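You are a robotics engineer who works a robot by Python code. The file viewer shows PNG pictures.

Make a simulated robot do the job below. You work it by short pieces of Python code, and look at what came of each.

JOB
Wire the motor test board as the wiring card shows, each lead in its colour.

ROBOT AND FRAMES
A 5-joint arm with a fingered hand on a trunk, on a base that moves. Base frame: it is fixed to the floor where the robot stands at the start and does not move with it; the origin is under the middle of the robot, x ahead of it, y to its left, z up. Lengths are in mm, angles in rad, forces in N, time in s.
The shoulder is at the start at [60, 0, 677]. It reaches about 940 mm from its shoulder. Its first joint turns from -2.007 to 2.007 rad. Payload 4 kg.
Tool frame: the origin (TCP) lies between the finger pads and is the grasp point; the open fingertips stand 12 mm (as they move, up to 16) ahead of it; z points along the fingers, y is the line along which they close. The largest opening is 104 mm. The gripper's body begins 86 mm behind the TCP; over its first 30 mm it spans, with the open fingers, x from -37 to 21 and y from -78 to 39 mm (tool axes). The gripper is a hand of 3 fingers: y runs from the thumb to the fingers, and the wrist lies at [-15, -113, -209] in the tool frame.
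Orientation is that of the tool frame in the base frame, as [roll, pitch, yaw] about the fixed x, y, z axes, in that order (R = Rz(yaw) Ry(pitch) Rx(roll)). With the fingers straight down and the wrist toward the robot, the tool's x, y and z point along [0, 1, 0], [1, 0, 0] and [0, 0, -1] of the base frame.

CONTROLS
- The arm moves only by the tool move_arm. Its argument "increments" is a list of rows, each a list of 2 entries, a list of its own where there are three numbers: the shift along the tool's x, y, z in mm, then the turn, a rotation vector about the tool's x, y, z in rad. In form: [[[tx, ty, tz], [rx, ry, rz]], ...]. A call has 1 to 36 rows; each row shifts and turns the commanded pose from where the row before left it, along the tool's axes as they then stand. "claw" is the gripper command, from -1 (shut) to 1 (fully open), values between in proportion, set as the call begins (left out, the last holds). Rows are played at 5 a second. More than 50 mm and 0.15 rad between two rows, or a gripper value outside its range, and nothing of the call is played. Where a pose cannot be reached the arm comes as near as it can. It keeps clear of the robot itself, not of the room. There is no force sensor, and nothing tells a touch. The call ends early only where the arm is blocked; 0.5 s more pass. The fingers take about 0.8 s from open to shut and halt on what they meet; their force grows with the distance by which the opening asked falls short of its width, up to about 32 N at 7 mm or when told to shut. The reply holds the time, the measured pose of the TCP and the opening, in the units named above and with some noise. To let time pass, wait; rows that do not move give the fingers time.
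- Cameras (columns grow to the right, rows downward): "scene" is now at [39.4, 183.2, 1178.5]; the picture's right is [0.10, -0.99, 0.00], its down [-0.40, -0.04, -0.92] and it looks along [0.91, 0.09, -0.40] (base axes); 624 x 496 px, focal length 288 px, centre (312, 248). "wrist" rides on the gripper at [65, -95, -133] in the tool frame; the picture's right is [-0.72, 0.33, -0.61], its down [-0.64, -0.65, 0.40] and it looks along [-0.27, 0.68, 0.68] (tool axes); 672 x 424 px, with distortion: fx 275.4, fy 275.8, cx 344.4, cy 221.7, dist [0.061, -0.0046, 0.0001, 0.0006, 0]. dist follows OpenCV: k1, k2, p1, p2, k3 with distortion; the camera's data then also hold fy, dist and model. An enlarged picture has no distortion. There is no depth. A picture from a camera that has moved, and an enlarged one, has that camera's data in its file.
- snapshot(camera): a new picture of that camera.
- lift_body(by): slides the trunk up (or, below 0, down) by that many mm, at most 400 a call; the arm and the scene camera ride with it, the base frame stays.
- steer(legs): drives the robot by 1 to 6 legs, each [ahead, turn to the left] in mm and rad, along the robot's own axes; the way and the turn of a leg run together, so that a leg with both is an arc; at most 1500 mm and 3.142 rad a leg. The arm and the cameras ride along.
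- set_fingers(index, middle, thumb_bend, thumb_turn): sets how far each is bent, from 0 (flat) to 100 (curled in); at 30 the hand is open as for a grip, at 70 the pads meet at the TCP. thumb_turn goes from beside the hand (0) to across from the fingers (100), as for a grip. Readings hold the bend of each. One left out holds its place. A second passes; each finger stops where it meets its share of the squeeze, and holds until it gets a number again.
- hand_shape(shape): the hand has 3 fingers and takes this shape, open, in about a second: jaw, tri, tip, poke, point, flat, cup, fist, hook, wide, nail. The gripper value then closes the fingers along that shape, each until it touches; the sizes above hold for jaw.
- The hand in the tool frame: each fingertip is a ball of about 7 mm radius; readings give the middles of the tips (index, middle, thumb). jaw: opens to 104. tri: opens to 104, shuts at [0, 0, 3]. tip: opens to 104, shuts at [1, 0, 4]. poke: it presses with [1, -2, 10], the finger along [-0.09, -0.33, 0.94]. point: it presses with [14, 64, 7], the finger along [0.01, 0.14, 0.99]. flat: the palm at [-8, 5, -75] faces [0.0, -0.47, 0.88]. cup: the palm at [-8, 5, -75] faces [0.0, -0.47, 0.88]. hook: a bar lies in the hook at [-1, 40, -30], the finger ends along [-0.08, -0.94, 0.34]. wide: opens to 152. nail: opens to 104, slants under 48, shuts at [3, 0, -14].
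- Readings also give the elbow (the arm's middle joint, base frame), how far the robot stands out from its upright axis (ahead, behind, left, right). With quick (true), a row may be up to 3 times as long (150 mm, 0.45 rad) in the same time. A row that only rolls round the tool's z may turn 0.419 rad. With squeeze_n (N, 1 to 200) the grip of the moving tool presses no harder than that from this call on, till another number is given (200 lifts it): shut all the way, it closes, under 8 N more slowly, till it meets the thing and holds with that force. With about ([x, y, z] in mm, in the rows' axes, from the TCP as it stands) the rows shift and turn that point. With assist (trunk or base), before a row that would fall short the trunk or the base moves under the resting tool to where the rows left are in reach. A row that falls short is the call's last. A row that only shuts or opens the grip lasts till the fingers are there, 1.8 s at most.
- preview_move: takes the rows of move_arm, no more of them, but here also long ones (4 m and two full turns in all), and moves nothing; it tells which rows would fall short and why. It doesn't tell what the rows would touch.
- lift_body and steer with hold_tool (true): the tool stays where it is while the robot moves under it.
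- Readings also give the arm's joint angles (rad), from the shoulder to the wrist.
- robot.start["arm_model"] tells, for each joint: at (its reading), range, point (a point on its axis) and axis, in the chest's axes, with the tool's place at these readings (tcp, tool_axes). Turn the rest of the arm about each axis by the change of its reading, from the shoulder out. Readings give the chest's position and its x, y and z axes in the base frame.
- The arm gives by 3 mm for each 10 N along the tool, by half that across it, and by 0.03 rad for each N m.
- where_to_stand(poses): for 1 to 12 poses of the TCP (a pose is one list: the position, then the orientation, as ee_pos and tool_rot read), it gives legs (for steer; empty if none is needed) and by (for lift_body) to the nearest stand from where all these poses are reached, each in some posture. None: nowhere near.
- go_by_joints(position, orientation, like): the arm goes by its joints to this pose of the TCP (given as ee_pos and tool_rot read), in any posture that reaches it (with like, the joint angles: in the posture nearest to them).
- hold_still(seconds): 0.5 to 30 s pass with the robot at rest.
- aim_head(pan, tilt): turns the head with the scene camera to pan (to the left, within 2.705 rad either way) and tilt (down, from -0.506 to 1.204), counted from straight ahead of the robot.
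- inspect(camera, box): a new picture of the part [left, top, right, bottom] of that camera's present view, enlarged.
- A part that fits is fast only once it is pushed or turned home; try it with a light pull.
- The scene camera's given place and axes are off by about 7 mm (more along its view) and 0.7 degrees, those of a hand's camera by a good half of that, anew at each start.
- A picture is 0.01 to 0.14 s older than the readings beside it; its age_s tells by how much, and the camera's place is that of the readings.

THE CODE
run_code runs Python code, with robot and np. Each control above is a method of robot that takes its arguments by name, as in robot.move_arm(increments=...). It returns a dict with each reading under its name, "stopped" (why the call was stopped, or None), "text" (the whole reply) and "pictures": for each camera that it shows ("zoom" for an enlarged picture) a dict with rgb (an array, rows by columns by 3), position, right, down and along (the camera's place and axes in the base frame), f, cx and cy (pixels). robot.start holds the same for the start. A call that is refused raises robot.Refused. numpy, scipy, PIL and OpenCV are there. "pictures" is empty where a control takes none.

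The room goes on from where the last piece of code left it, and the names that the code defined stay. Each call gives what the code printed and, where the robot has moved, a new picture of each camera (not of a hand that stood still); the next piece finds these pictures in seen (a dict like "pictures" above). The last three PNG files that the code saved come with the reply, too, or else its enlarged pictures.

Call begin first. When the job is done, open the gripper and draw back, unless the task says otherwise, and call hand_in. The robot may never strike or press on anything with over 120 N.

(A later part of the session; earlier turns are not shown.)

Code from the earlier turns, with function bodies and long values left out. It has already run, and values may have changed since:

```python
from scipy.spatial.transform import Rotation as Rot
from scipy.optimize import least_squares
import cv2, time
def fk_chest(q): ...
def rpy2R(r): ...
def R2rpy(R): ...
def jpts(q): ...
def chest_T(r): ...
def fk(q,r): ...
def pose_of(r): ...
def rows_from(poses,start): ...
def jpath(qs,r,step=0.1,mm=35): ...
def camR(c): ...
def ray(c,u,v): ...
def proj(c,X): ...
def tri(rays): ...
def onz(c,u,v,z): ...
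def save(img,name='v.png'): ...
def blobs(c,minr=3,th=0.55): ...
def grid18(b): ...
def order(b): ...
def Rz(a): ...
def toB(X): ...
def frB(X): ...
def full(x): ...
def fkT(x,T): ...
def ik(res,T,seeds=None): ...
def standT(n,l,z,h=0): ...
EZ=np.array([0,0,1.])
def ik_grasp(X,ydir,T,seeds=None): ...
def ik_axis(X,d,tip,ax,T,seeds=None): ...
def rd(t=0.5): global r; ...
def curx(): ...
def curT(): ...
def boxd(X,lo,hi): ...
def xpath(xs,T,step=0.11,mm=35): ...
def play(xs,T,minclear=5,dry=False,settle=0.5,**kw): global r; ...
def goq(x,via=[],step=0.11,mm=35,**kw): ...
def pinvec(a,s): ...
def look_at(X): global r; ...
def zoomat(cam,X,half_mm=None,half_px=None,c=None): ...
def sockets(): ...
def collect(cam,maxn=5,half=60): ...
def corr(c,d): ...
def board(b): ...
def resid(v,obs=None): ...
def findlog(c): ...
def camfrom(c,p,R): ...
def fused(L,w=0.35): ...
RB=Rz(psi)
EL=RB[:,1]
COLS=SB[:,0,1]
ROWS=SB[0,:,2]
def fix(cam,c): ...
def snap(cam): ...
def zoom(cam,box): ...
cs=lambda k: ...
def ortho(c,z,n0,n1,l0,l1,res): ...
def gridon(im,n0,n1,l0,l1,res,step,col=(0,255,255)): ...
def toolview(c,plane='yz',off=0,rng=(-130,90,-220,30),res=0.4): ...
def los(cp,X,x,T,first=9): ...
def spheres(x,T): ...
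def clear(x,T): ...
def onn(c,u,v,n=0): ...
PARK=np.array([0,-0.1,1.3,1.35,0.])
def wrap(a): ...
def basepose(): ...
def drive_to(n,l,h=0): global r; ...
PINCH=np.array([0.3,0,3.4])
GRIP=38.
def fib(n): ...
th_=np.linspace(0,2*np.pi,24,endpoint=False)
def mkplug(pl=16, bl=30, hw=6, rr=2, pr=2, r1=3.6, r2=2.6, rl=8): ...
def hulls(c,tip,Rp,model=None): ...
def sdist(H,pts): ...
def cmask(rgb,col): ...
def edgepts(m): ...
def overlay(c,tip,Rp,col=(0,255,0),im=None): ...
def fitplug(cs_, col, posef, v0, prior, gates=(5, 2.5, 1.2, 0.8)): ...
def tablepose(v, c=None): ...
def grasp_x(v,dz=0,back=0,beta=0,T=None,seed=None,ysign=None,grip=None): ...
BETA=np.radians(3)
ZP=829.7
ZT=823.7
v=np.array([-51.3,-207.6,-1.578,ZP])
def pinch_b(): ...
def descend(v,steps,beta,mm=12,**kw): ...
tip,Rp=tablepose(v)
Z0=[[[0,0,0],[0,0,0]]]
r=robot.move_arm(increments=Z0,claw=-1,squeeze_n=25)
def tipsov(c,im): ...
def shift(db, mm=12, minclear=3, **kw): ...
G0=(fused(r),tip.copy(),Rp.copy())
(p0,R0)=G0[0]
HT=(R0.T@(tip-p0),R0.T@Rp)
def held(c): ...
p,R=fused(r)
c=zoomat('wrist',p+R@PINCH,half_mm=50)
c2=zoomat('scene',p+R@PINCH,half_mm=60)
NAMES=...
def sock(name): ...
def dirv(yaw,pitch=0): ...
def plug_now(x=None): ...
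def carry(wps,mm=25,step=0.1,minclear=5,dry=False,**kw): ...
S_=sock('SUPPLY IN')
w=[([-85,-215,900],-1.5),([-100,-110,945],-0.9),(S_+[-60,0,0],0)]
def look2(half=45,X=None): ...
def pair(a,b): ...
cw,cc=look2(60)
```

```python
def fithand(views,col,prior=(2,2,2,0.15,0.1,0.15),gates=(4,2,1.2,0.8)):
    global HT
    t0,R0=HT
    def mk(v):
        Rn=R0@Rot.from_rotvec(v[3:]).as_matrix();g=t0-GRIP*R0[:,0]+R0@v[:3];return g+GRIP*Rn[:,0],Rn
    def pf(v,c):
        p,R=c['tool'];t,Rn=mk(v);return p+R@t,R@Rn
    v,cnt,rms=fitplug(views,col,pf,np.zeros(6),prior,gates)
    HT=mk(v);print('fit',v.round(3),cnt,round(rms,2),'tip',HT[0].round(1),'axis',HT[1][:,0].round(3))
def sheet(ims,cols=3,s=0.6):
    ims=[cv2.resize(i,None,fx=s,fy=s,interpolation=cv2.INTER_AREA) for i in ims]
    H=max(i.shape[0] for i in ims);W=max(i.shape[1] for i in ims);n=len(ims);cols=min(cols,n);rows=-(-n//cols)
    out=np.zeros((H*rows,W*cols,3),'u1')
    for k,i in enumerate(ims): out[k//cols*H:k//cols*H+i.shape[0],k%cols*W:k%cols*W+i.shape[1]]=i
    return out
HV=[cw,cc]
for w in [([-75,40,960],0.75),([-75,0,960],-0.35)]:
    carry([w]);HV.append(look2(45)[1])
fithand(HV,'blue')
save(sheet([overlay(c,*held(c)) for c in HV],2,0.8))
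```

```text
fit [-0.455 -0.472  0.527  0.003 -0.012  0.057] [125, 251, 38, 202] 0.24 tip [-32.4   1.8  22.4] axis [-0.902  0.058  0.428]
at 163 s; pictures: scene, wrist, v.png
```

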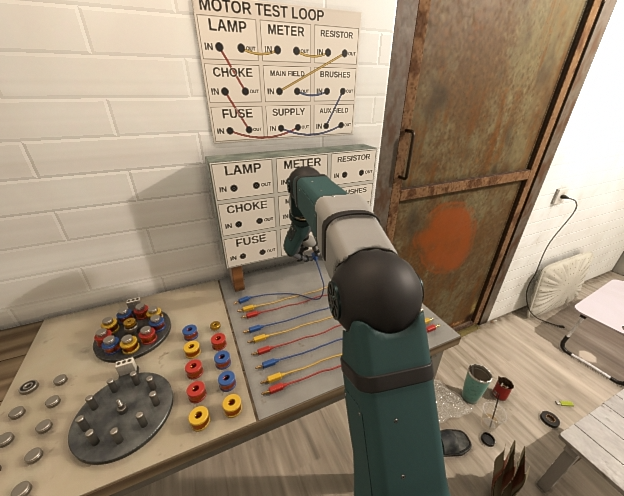

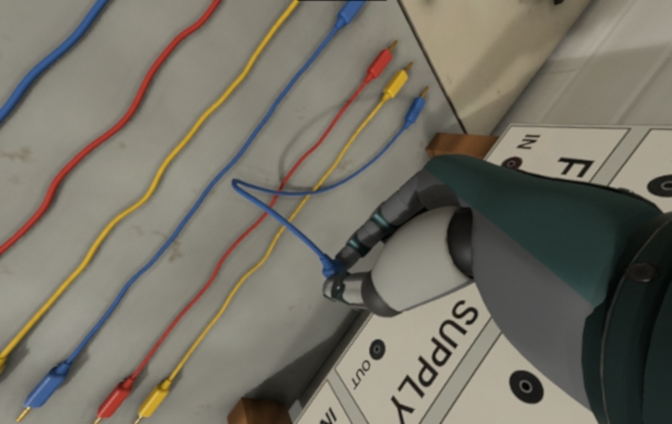

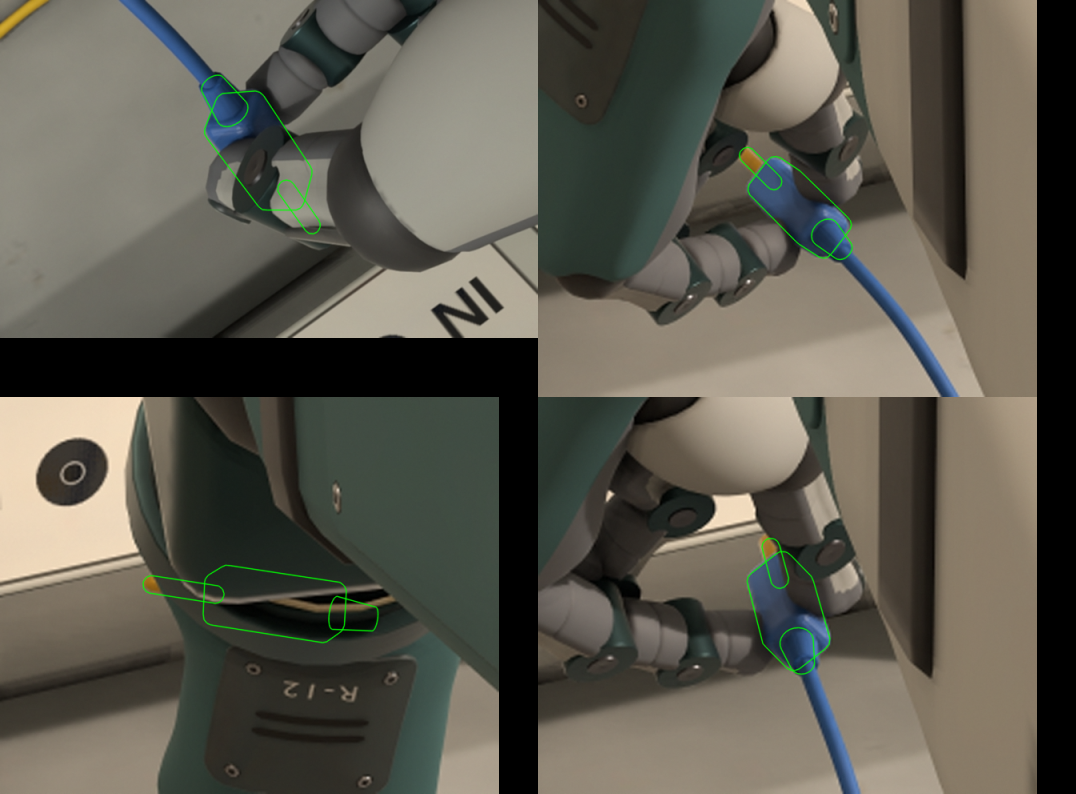

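```python
FILLED={}
def sock_obs(cam,near,maxn=3,maxd=170):
    c=snap(cam);S=sockets().reshape(-1,3);uv=proj(c,S);H,W=c['rgb'].shape[:2];dep=(S-c['position'])@c['along']
    order_=np.argsort(np.linalg.norm(toB(S)-near,axis=1));out=[];n=0
    for k in order_:
        if n>=maxn or np.linalg.norm(toB(S[k])-near)>maxd: break
        if dep[k]<40 or not(15<uv[k,0]<W-15 and 15<uv[k,1]<H-15): continue
        if any(np.linalg.norm(sock(f)-toB(S[k]))<1 for f in FILLED): continue
        zc=zoomat(cam,S[k],half_mm=32,c=c)
        # rectify into the board plane
        g=np.arange(-16,16,0.2)+0.1;Lg,Zg=np.meshgrid(-g,-g)
        u=proj(zc,S[k]+Lg.reshape(-1,1)*EL+Zg.reshape(-1,1)*EZ)-0.5
        im=cv2.remap(zc['rgb'],u[:,0].reshape(Lg.shape).astype('f4'),u[:,1].reshape(Lg.shape).astype('f4'),cv2.INTER_LINEAR,borderMode=cv2.BORDER_REPLICATE).astype(float).mean(2)
        bg=np.percentile(im,85);dk=np.percentile(im,12)
        if dk>0.5*bg: continue
        m=im<(bg+dk)/2;ey=edgepts(m);pts=np.stack([16-ey[:,0]*0.2,16-ey[:,1]*0.2],1)
        cc=np.zeros(2)
        for gate in (3,1.5,0.6):
            sel=pts[np.abs(np.linalg.norm(pts-cc,axis=1)-9)<gate]
            if len(sel)<30: break
            cc=least_squares(lambda q:np.linalg.norm(sel-q[:2],axis=1)-q[2],[*cc,9],loss='cauchy',f_scale=0.2).x;rad=cc[2];cc=cc[:2]
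        else:
            ang=np.arctan2(*(sel-cc).T);cov=len(set((ang/(2*np.pi)*24//1).astype(int)))/24
            if cov>0.7 and 8.5<rad<9.6:
                out.append((k,cc,rad,cov,zc['position']));n+=1
    return out
def sock_shift(near,cam='wrist',verbose=True):
    ob=sock_obs(cam,near);S=sockets().reshape(-1,3);A=[np.eye(3)/0.8];b=[np.zeros(3)]
    for k,cc,rad,cov,cp in ob:
        d=(S[k]-cp)@RB;A.append(np.array([[-d[1]/d[0],1,0],[-d[2]/d[0],0,1]])/0.3);b.append(cc/0.3)
    t=np.linalg.lstsq(np.vstack(A),np.concatenate(b),rcond=None)[0]
    if verbose: print(cam,[(int(k),cc.round(1).tolist(),round(rad,2)) for k,cc,rad,cov,cp in ob],'shift',t.round(2))
    return t
carry([(S_+[-25,0,0],0),(S_+[-5,0,0],0)],mm=15)
print(plug_now(),S_)
t=sock_shift(S_);sock_shift(S_,'scene')
cw,cc=look2(40)
def sockov(c,im,S_):
    for rad in (2.5,9):
        u=proj(c,frB(S_+rad*np.stack([0*th_,np.cos(th_),np.sin(th_)],1)));cv2.polylines(im,[np.round((u-0.5)*16).astype('i4')],True,(255,0,255),1,cv2.LINE_AA,4)
    return im
def show2(S_,half=40):
    cw,cc=look2(half);save(pair(*[sockov(c,overlay(c,*held(c)),S_) for c in (cw,cc)]));return cw,cc
cw,cc=show2(S_)
```

```text
(array([ -5.104,  28.706, 946.556]), 0.001566028021841051, 0.0009118240150055309) [  0.     28.815 946.256]
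wrist [(9, [0.4, -0.1], np.float64(9.04))] shift [ 0.03  0.32 -0.08]
scene [(3, [-0.1, -0.0], np.float64(9.06)), (4, [-0.1, -0.2], np.float64(9.12)), (0, [-0.2, -0.0], np.float64(9.02))] shift [ 0.05 -0.14 -0.1 ]
at 165 s; pictures: scene, wrist, v.png
```

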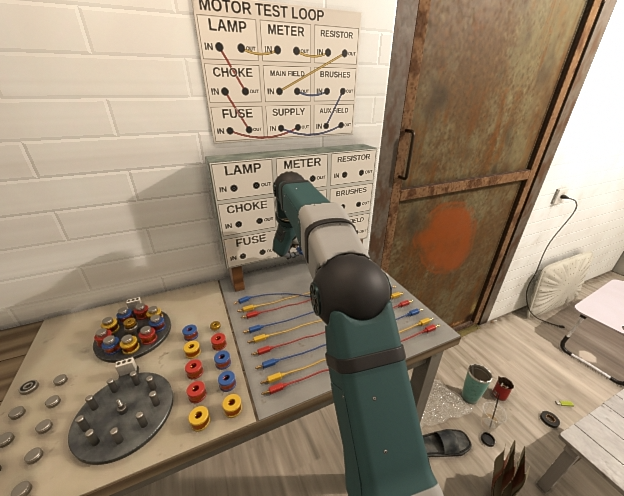

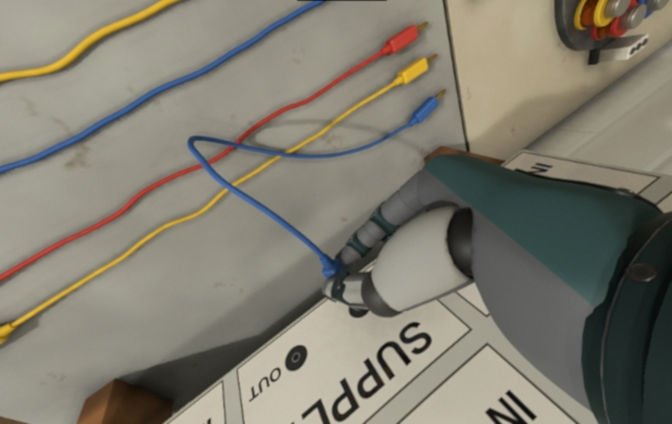

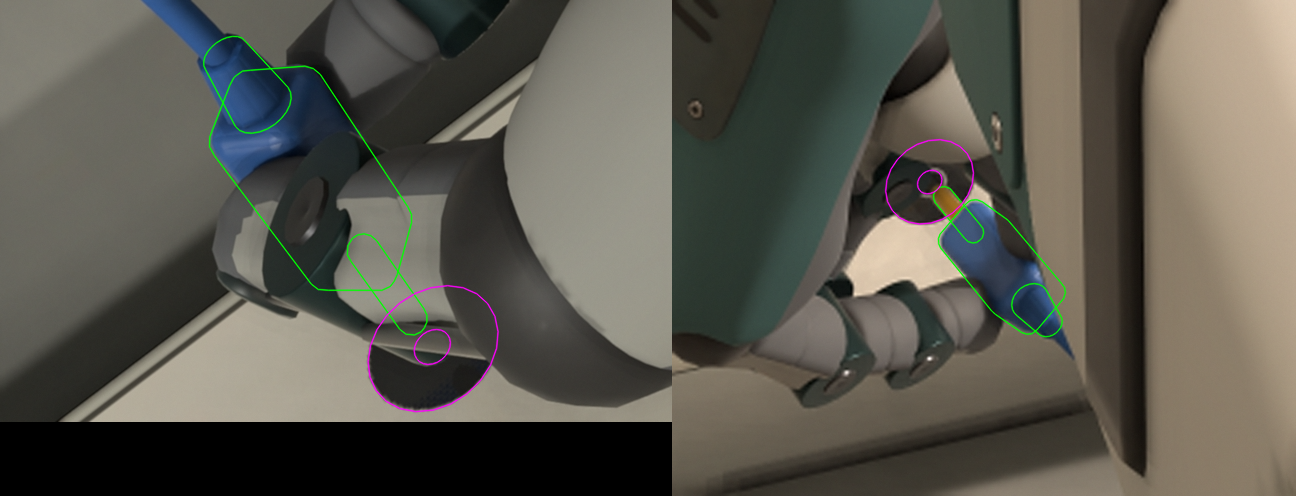

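```python
carry([(S_+[5,0.2,-0.1],0)],mm=2.5)
print(plug_now(),r['width'],r['fingertips'])
cw,cc=show2(S_)
```

```text
(array([  4.977,  28.58 , 946.945]), -0.004229535836315401, -0.00450401309063876) 7.5 [[0.9, 9.5, 3.3], [-9.3, -2.0, -59.4], [-1.0, -10.9, 3.7]]
at 167 s; pictures: scene, wrist, v.png
```

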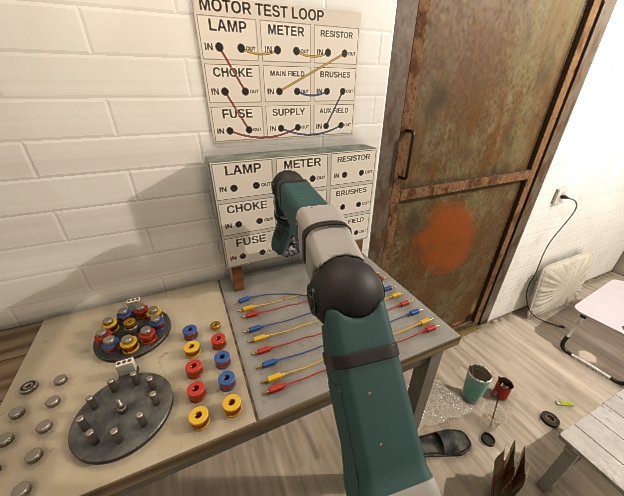

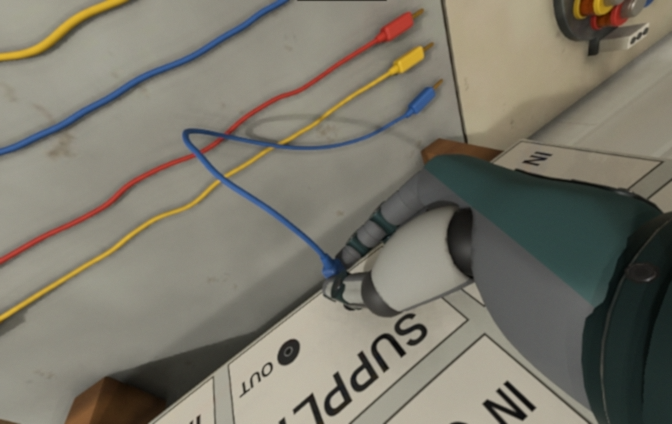

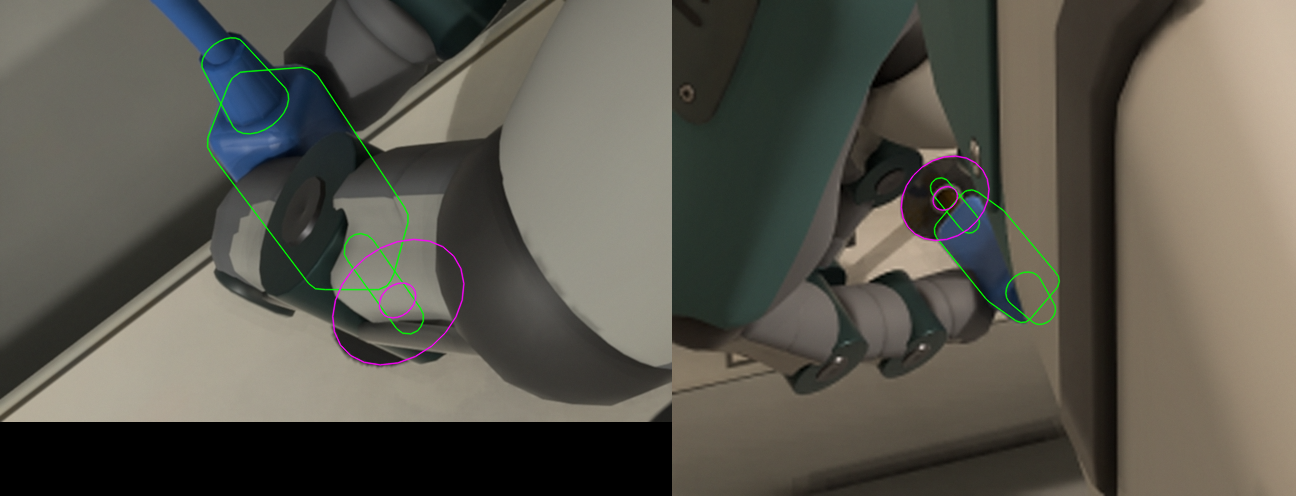

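```python
def push(d,mm=2.0):
    p0,ya,pi_=plug_now(curx());carry([(p0+[d,0,0],ya,pi_)],mm=mm,minclear=0)
    p1,ya,pi_=plug_now();print('push',d,'->',(p1-S_).round(1),round(ya,3),round(pi_,3),r['width'],r['fingertips'][0],r['fingertips'][2])
for d in (5,4,2,2): push(d)
cw,cc=show2(S_)
```

```text
push 5 -> [9.9 0.2 0. ] -0.003 -0.005 7.7 [2.8, 8.8, 3.0] [-1.0, -10.9, 3.7]
push 4 -> [11.5 -0.5  1.2] -0.004 -0.005 7.7 [2.8, 8.8, 3.0] [0.4, -11.0, 2.8]
push 2 -> [14.3  0.9  0.3] -0.004 -0.006 7.7 [2.8, 8.8, 3.0] [0.4, -11.0, 2.8]
push 2 -> [14.7 -0.   0.4] -0.006 -0.008 7.7 [2.8, 8.8, 3.0] [0.4, -11.0, 2.8]
at 172 s; pictures: scene, wrist, v.png
```

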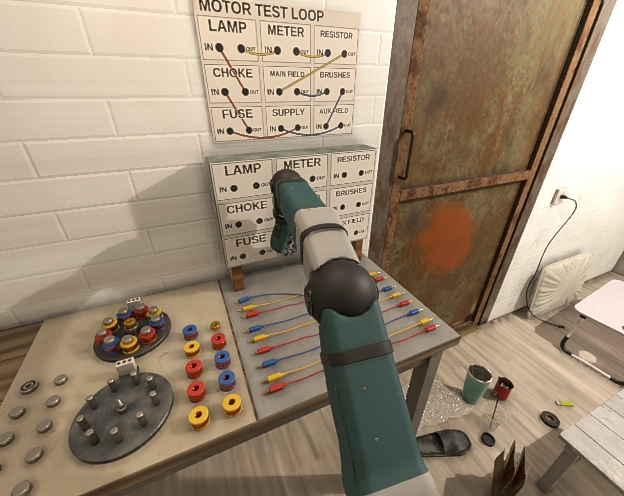

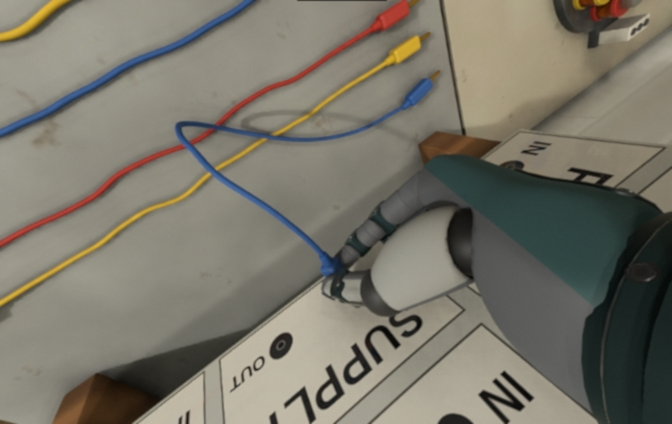

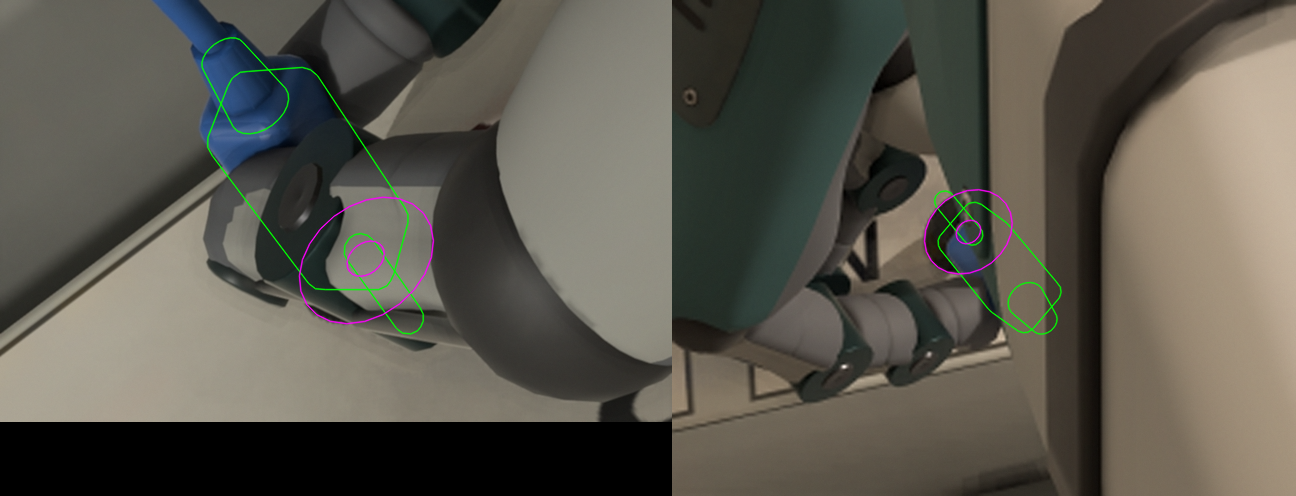

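```python
def seated_pose(S_,R0):
    def pf(v,c=None):
        Rn=RB@Rot.from_rotvec([0,v[4],v[5]]).as_matrix()@Rot.from_rotvec([v[3],0,0]).as_matrix()@R0
        return frB(S_+[0,v[1],v[2]])+v[0]*Rn[:,0],Rn
    return pf
def roll0():
    p,R=fused(r);Rp=RB.T@R@HT[1];return Rot.from_rotvec([np.arctan2(Rp[2,1],Rp[1,1]),0,0]).as_matrix()
def depth(S_,col,d0,views=None,R0=None,sv=True,gates=(3,1.5,0.8)):
    R0=roll0() if R0 is None else R0
    if views is None: views=look2(40,frB(S_+[-20,0,0]))
    pf=seated_pose(S_,R0)
    v,cnt,rms=fitplug(views,col,pf,[d0,0,0,0,0,0],[4,0.4,0.4,0.1,0.02,0.02],gates)
    print('depth',v.round(2),cnt,round(rms,2))
    if sv: save(pair(*[sockov(c,overlay(c,*pf(v)),S_) for c in views[:2]]))
    return v
d=depth(S_,'blue',12,(cw,cc))[0]
for k in range(2):
    push(2);d=depth(S_,'blue',d)[0]
```

```text
depth [11.98 -0.28  0.47  0.04  0.03 -0.01] [203, 86] 0.23
push 2 -> [18.   0.3 -0.2] -0.004 -0.007 7.7 [2.8, 8.8, 3.0] [0.4, -11.0, 2.8]
depth [15.4   0.06  0.11  0.    0.01 -0.01] [196, 80] 0.25
push 2 -> [18.7  0.3  0.3] -0.005 -0.008 7.7 [2.8, 8.8, 3.0] [1.1, -11.0, 4.1]
depth [16.09 -0.13  0.31  0.03  0.01 -0.02] [199, 58] 0.22
at 174 s; pictures: scene, wrist, v.png
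```

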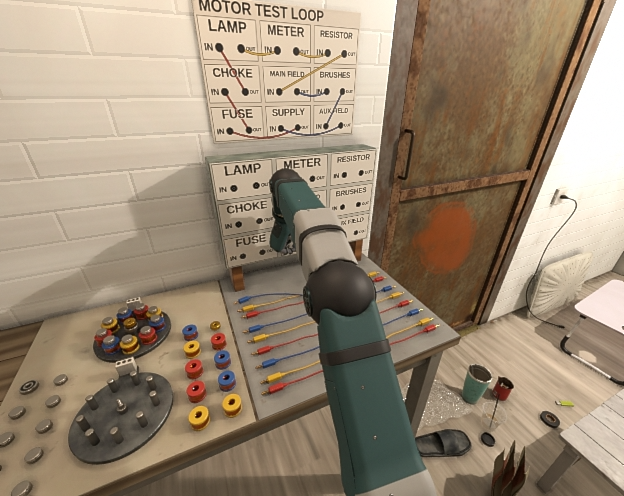

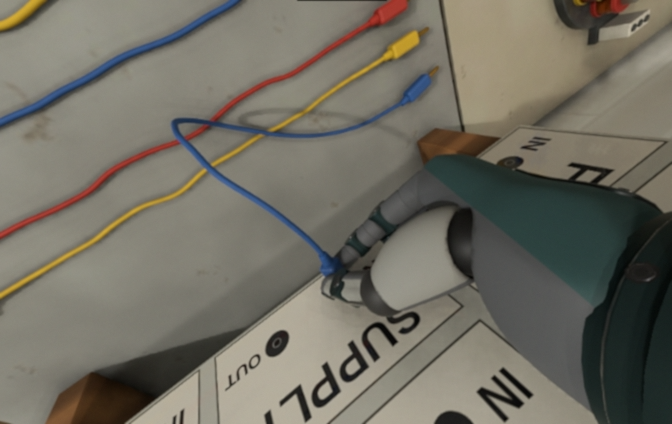

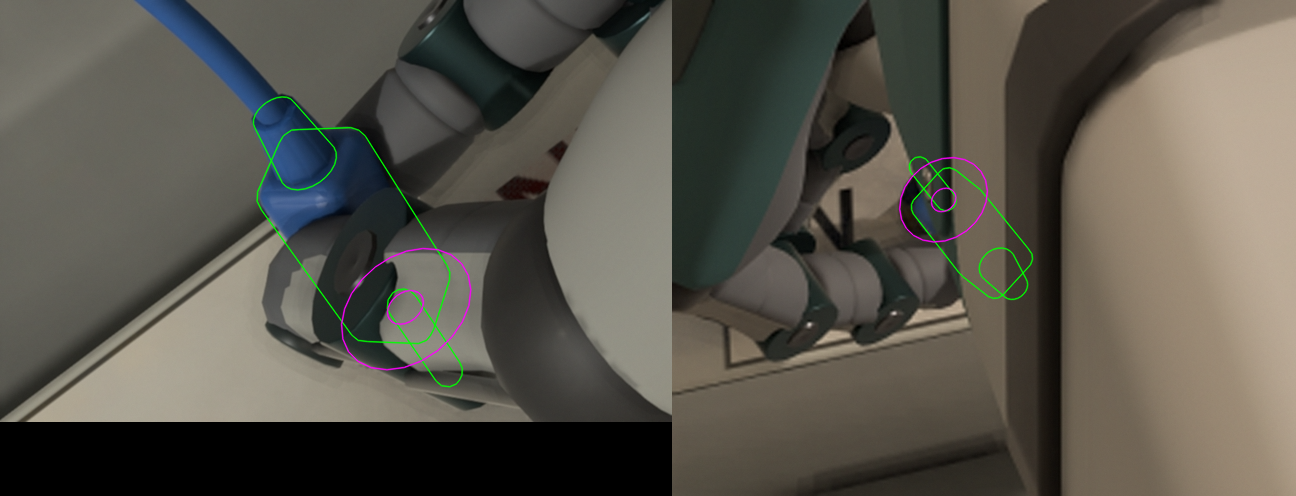

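```python
push(1.5);d=depth(S_,'blue',d)[0]
push(-6.5);d=depth(S_,'blue',d)[0]
push(-2.5);d=depth(S_,'blue',d)[0]
```

```text
push 1.5 -> [19.1  1.1 -0.6] -0.004 -0.011 7.7 [1.2, 8.2, 3.4] [1.1, -11.0, 4.1]
depth [15.75  0.31  0.25  0.02  0.   -0.03] [196, 50] 0.27
push -6.5 -> [17.2 -0.7  1. ] -0.004 -0.003 8.2 [1.1, 10.7, 4.6] [-1.2, -10.4, 2.0]
depth [17.31  0.02  0.34  0.01  0.01 -0.01] [200, 97] 0.21
push -2.5 -> [15.5 -1.   1. ] -0.004 -0.002 7.4 [0.6, 10.1, 4.9] [-3.3, -9.7, 1.5]
depth [16.46 -0.17  0.28 -0.05  0.01 -0.01] [200, 118] 0.21
at 178 s; pictures: scene, wrist, v.png
```

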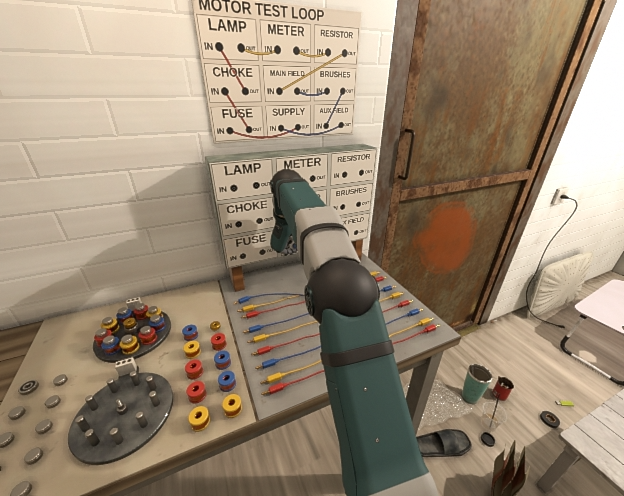

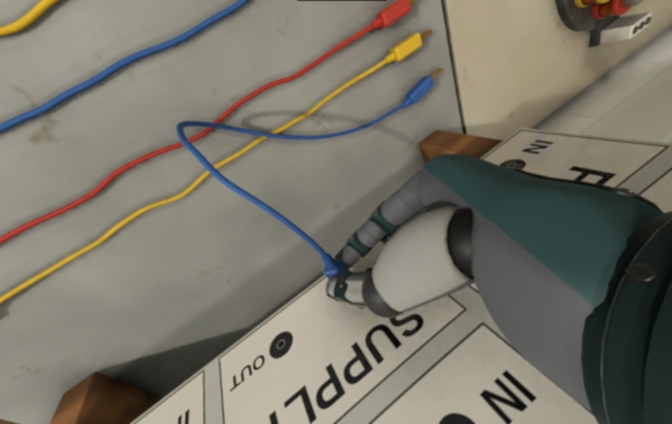

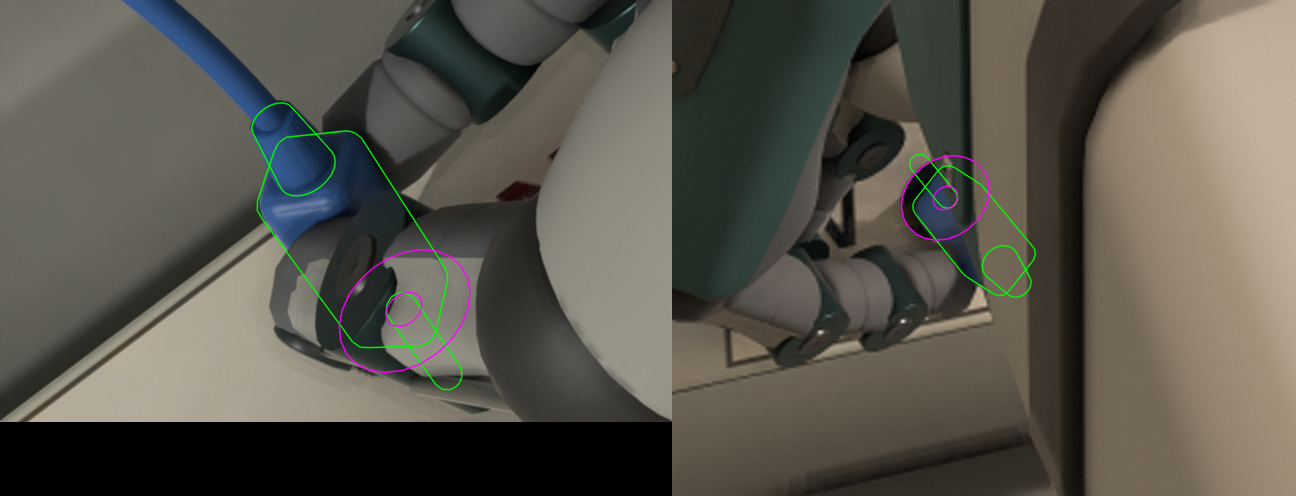

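```python
push(3)
R0_=roll0()
def release(S_,out=40,claw=-0.5):
    global r
    r=robot.move_arm(increments=Z0,claw=claw);rd(0.5)
    p0,ya,pi_=plug_now(curx());zb=fused(r)[1][:,2]@RB
    carry([(p0-zb*22,ya,pi_)],mm=8,minclear=0,settle=0)
    carry([(p0-zb*out+[-20,0,10],ya,pi_)],mm=15,minclear=0)
release(S_);FILLED['SUPPLY IN']='blue'
depth(S_,'blue',16,R0=R0_)
```

```text
push 3 -> [17.4 -0.1  0.1] -0.003 -0.005 8.2 [0.6, 10.6, 4.4] [-0.8, -10.9, 3.5]
depth [16.13  0.04  0.15  0.06  0.01 -0.01] [345, 170] 0.18
at 184 s; pictures: scene, wrist, v.png
```

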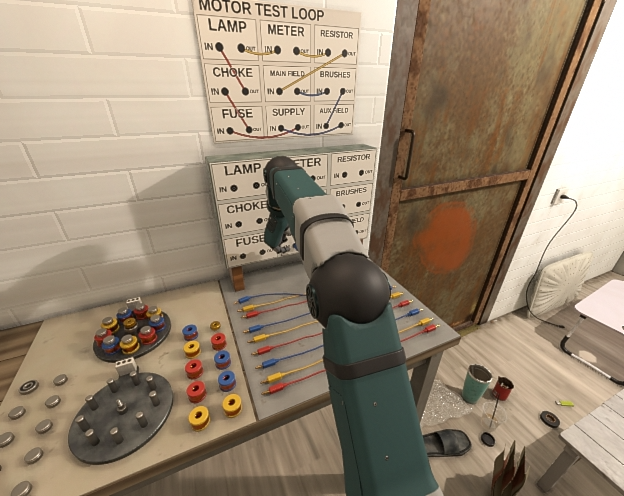

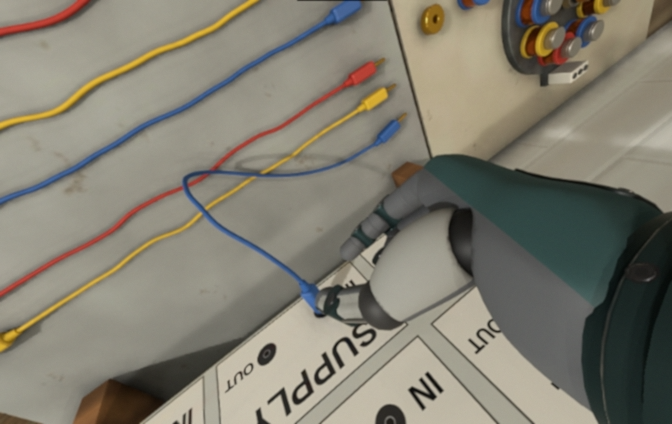

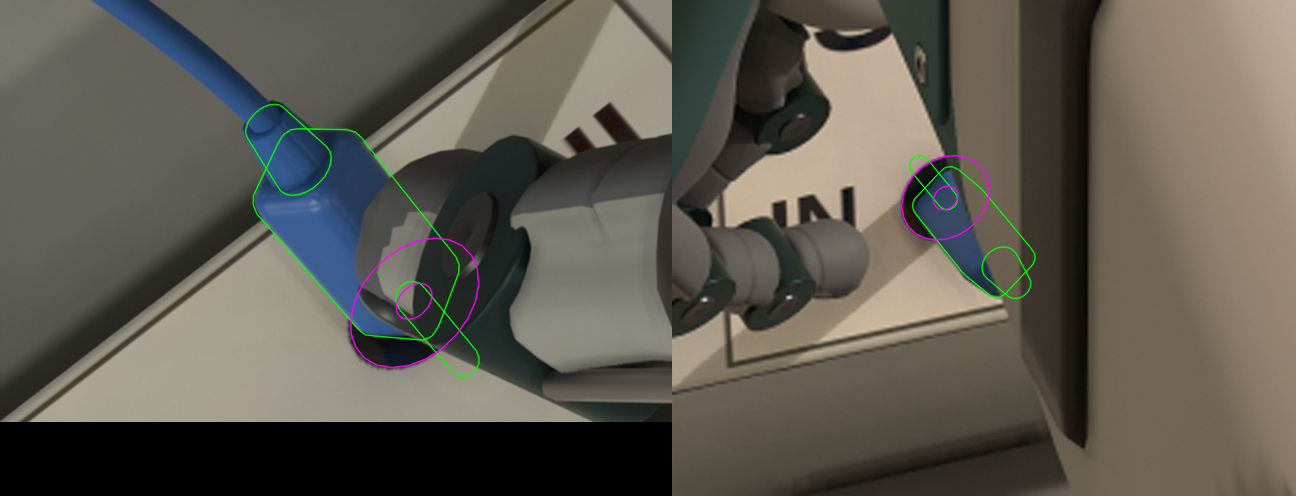

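```python
def upout():
    p0,ya,pi_=plug_now(curx())
    carry([([min(p0[0],-150),p0[1],max(p0[2]+60,1100)],ya,pi_)],mm=35,settle=0)
VIEW=np.array([0.95,-0.05,1.25,1.35,0.])
def overview(res=0.8,sv=True):
    look_at(frB([-150,0,900]));rd(0.3)
    c=zoomat('scene',frB([-170,0,880]),half_mm=330)
    a=(-420,20,-290,290,res)
    im=gridon(ortho(c,ZP,*a),*a,50)
    if sv: save(pair(c['rgb'],im))
    return c
upout();goq(VIEW,minclear=30)
ov=overview()
```

```text
Traceback (most recent call last):
  File "code46", line 14, in <module>
    ov=overview()
  File "code46", line 7, in overview
    look_at(frB([-150,0,900]));rd(0.3)
                               ~~^^^^^
  File "code18", line 5, in rd
    r=robot.hold_still(seconds=t);LOG.append({k:r[k] for k in ('joint angles','ee_pos','tool_rot','chest position','chest axes')});return r
Refused: 0.3 is not a number from 0.5 to 30
at 192 s; pictures: scene, wrist
```

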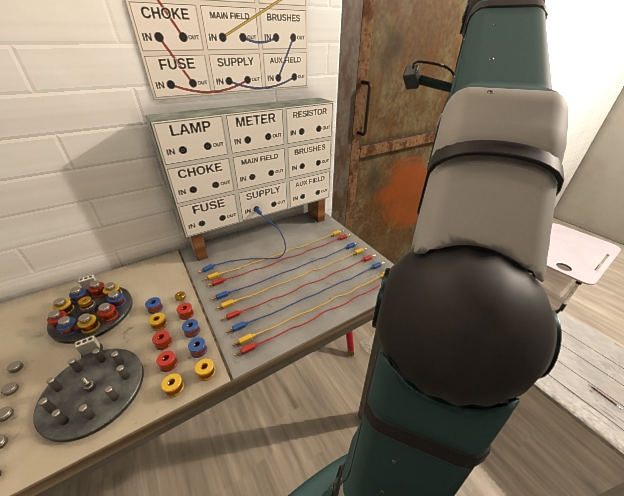

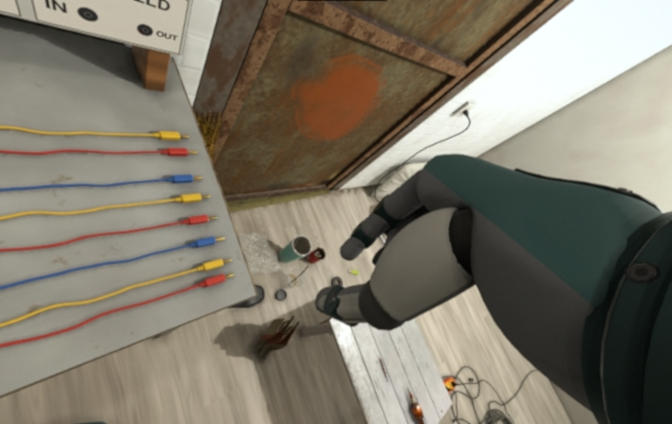

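```python
def overview(res=0.8,sv=True):
    look_at(frB([-150,0,900]));rd()
    c=zoomat('scene',frB([-170,0,880]),half_mm=330)
    a=(-420,20,-290,290,res)
    im=gridon(ortho(c,ZP,*a),*a,50)
    if sv: save(pair(c['rgb'],im))
    return c
ov=overview()
```

```text
at 194 s; pictures: scene, wrist, v.png
```

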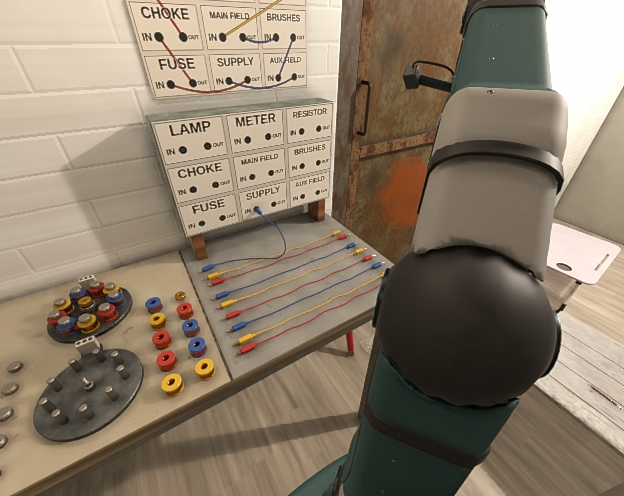

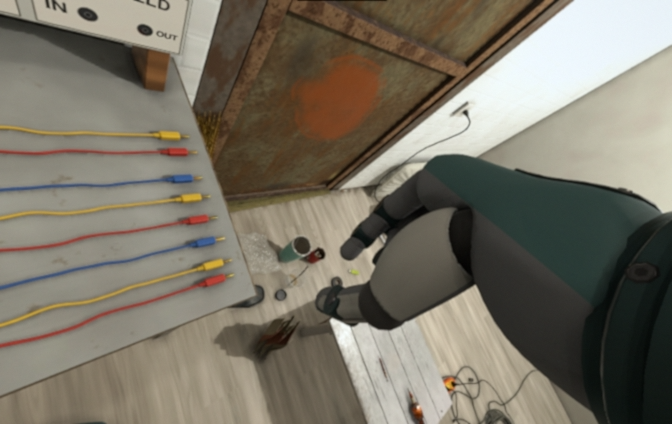

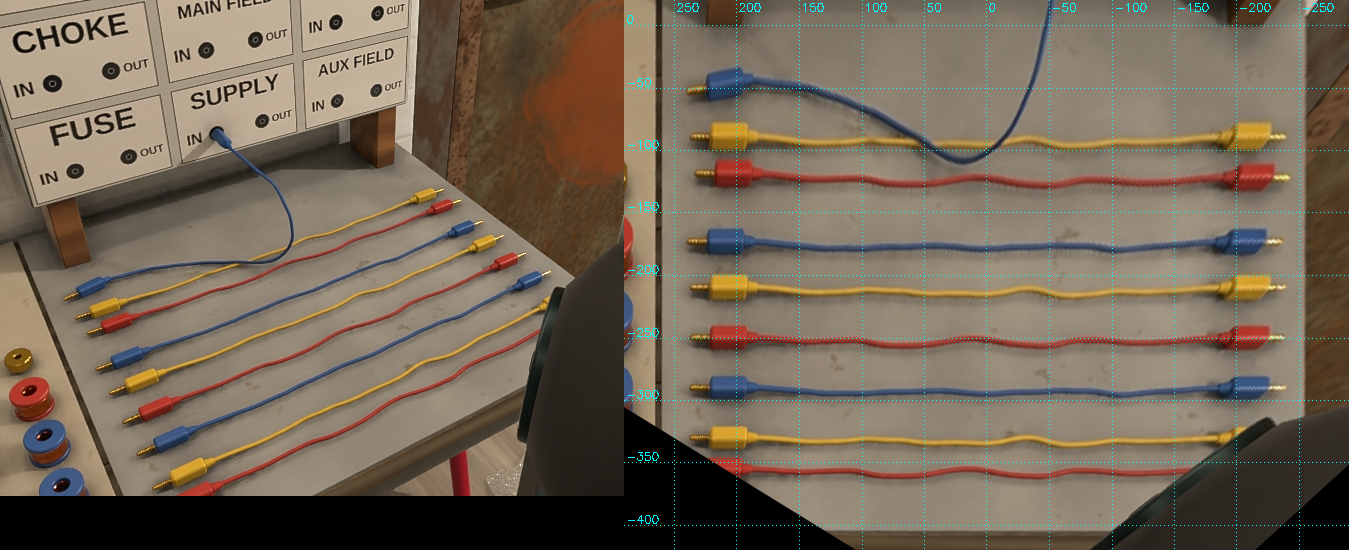

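```python
HG=9.4
def grasp_x(v,dz=0,back=0,beta=0,T=None,seed=None,grip=None):
    T=T or curT();tip,Rp=tablepose(v);u=Rp[:,0];G=tip-(grip or GRIP)*u;G[2]=ZT+HG+dz
    w=np.cross(EZ,u);w/=np.linalg.norm(w);rad=G-(T[0]+T[1]@[60,0,0])
    if w@rad<0: w=-w
    G=G-w*back;y=w*np.cos(beta)+EZ*np.sin(beta)
    x,e=ik(lambda p,R:np.r_[p+R@PINCH-G,200*(R[:,1]-y)],T,[seed] if seed is not None else [[0,0.3,1.6,0.4,0]])
    p,R=fkT(x,T);return x,e,float(np.degrees(np.arcsin(R[:,2]@u))),int(np.sign(R[:,0]@u))
def tablepose(v,c=None):
    Rp=RB@Rz(v[2])
    if len(v)>4: Rp=Rp@Rot.from_euler('yx',[v[5],v[4]]).as_matrix()
    return frB([v[0],v[1],v[3]])+31*Rp[:,0],Rp
def locate(v,col,cam='wrist',half=50,gates=(6,3,1.5,0.8),sv=True,free=False):
    tip,Rp=tablepose(v);c=zoomat(cam,tip-27*Rp[:,0],half_mm=half)
    if free: v1,cnt,rms=fitplug([c],col,tablepose,np.r_[v[:4],0,0],[3,3,0.1,0.3,0.1,0.02],gates)
    else: v1,cnt,rms=fitplug([c],col,tablepose,v[:4],[3,3,0.1,0.01],gates)
    print('plug',cam,v1.round(3),cnt,round(rms,2))
    if sv: save(overlay(c,*tablepose(v1)))
    return v1,c
def above(v,beta=0,dz=55,back=25,via=(150,90)):
    x,e,a,s_=grasp_x(v,0,0,beta);print('grasp',x.round(2),'e',round(e,2),'tilt %.1f side %d'%(a,s_),clear(x,curT()))
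    xv=grasp_x(v,via[0],via[1],beta,seed=x)[0];x1=grasp_x(v,dz,back,beta,seed=x)[0]
    goq(x1,via=[xv],minclear=10)
v,c=locate(np.array([-47,208,np.pi/2+0.15,ZP]),'blue','scene',sv=False)
above(v,BETA)
v,c=locate(v,'blue',free=True)
```

```text
plug scene [-47.48  209.592   1.759 829.7  ] [479] 0.19
grasp [-0.04  0.47  1.56  0.41 -0.18] e 0.01 tilt -6.7 side 1 (9.6, 'board', 5)
plug wrist [-47.841 208.735   1.752 829.68   -0.091   0.003] [550] 0.13
at 199 s; pictures: scene, wrist, v.png
```

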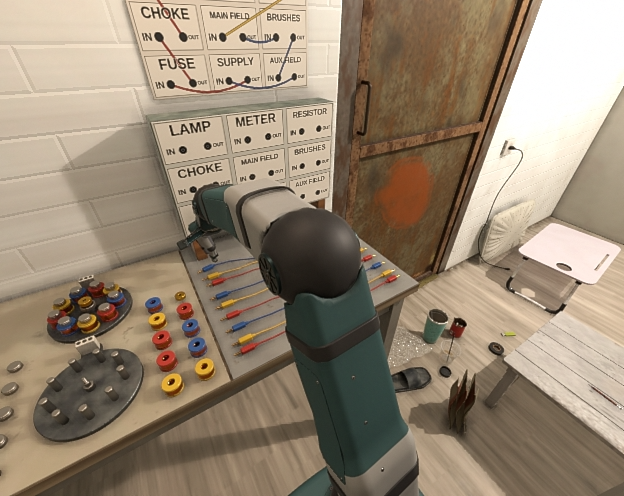

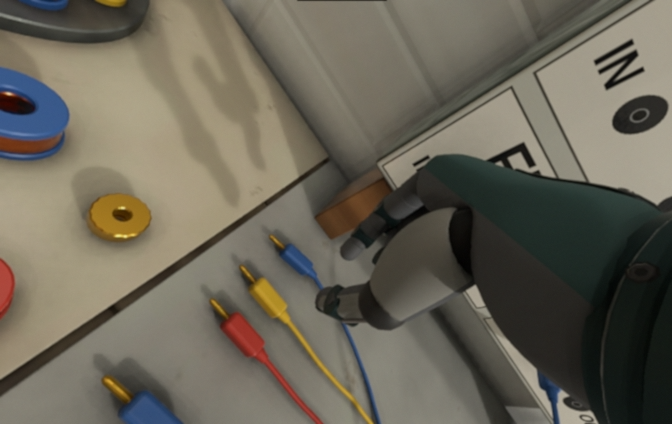

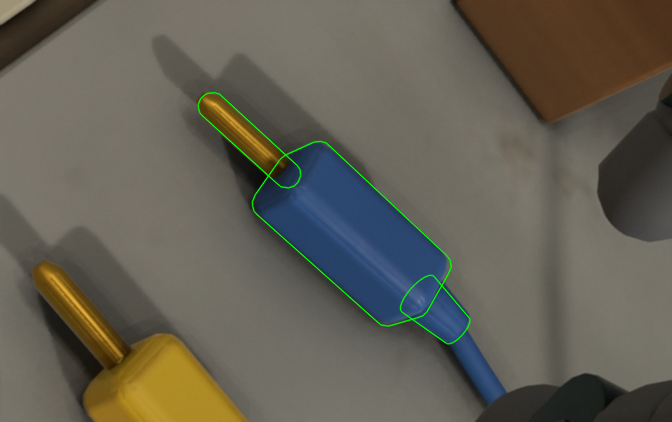

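```python
def grab(v,beta=0,lift=(-8,0,25),sq=25,steps=((22,8),(20,0),(4,0)),grip=None):
    global r,HT
    descend(v,list(steps),beta,grip=grip);descend(v,[(0,0)],beta,grip=grip)
    r=robot.move_arm(increments=Z0,claw=-1,squeeze_n=sq);rd()
    p0,R0=fused(r);tip,Rp=tablepose(v[:4]);HT=(R0.T@(tip-p0),R0.T@Rp)
    print('shut',r['width'],r['fingertips'][0],r['fingertips'][2],pinch_b().round(1))
    if lift is not None:
        shift(list(lift),mm=8);print('lifted',r['width'],'axis',HT[1][:,0].round(3))
def place(v,dz=3,up=40,claw=-0.55):
    global r
    T=curT();xs=[curx()]
    xs.append(grasp_x(v,up,0,0,seed=xs[-1])[0]);play(xpath(xs,T,0.08,20),T,settle=0)
    descend(v,[(dz,0)],0,mm=8)
    r=robot.move_arm(increments=Z0,claw=claw);rd()
    descend(v,[(25,0),(55,20)],0)
v=v[:4];grab(v,BETA,lift=(-15,0,35))
vp=np.array([-147,150,1.33,ZP])
place(vp,dz=3)
v,c=locate(vp,'blue',gates=(10,6,3,1.5,0.8),half=70)
```

```text
pinch [-46.  202.3 837.8] err [0.5 0.4 0.7] ee err [ 0.9 -0.1  0.4]
pinch [-46.6 201.5 834.1] err [-0.  -0.4  1. ] ee err [ 0.5 -0.2  1.1]
shut 6.4 [0.2, 8.7, 4.4] [-1.0, -11.1, 1.6] [-46.7 201.5 833.3]
lifted 5.9 axis [ 0.993  0.001 -0.115]
pinch [-148.4  142.1  836.5] err [ 0.2 -1.1  0.4] ee err [ 1.1 -1.6 -0.1]
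pinch [-168.7  148.   886.4] err [-0.6  0.1 -1.7] ee err [-0.8 -0.4 -1.3]
plug wrist [-147.877  151.466    1.396  829.7  ] [391] 0.18
at 214 s; pictures: scene, wrist, v.png
```

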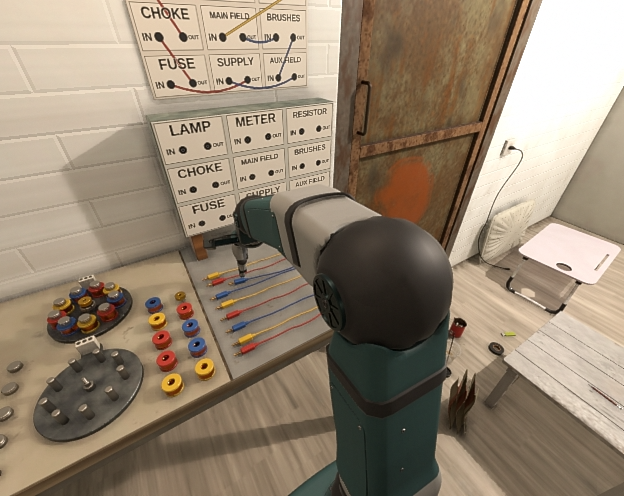

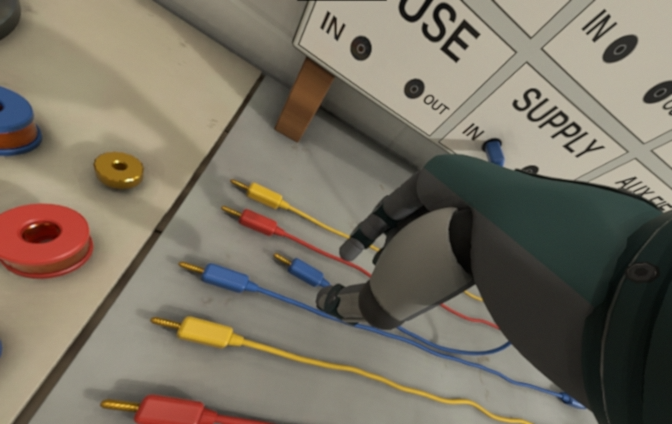

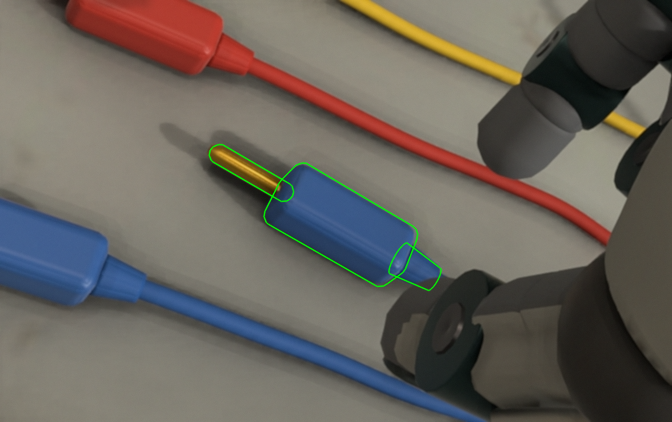

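```python
def park():
    T=curT();p,R=fkT(curx(),T);b=toB(p)
    if b[2]<1050: shift([min(0,-170-b[0]),0,1060-b[2]],mm=30,settle=0)
    goq(PARK,minclear=25)
vB1=v.copy()
park();drive_to(-755,-150,0);look_at(frB([-120,100,900]))
above(vB1,0)
v,c=locate(vB1,'blue')
```

```text
base [-753.742 -152.28     0.005] z 876.2
grasp [-0.43  0.33  1.87  0.11  0.8 ] e 0.01 tilt 32.0 side 1 (15.0, 'table', 1)
plug wrist [-146.537  151.312    1.39   829.7  ] [343] 0.15
at 234 s; pictures: scene, wrist, v.png
```

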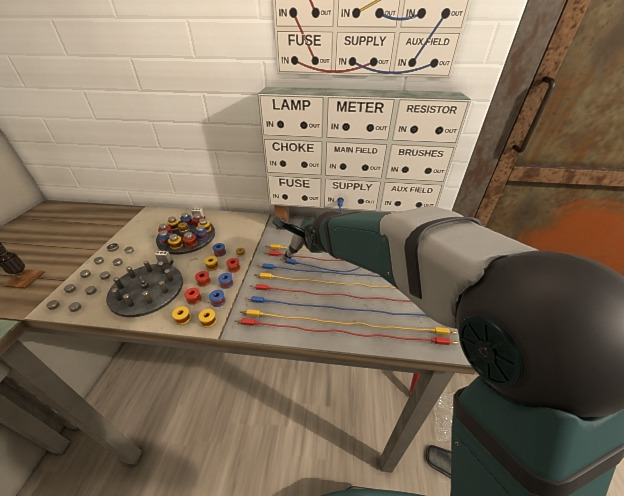

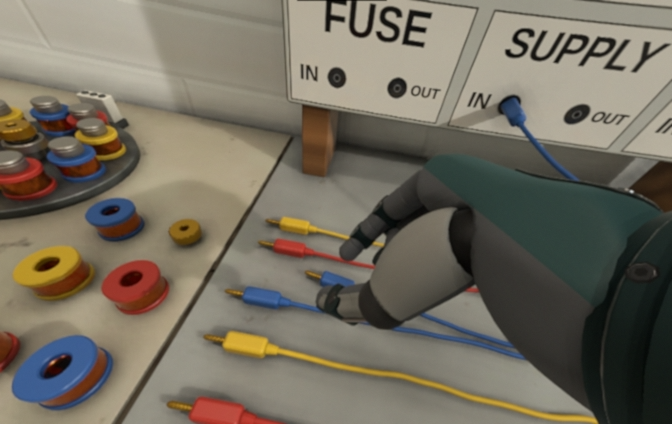

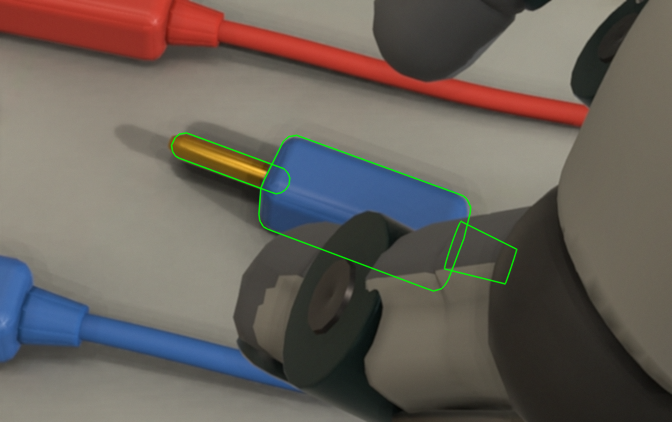

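```python
v[0]=-147.0
r=robot.move_arm(increments=Z0,claw=-0.6);rd();print(r['width'])
grab(v,0,lift=(-10,0,40))
cw,cc=look2(45);HV=[cw,cc];fithand(HV,'blue')
save(pair(*[overlay(c,*held(c)) for c in HV]))
```

```text
17.3
pinch [-148.5  143.9  836.9] err [-0.3 -0.5 -0.2] ee err [ 0.1 -0.1 -0.6]
pinch [-149.3  145.4  833.7] err [-1.   1.   0.6] ee err [-0.2  1.   0.1]
shut 6.8 [2.6, 8.3, 3.7] [1.0, -11.8, 1.3] [-149.1  145.8  833.3]
lifted 6.6 axis [0.845 0.002 0.534]
fit [ 1.682  2.611 -0.051 -0.013 -0.106  0.008] [210, 105] 0.26 tip [32.9 -1.7 23.5] axis [ 0.897 -0.006  0.442]
at 242 s; pictures: scene, wrist, v.png
```

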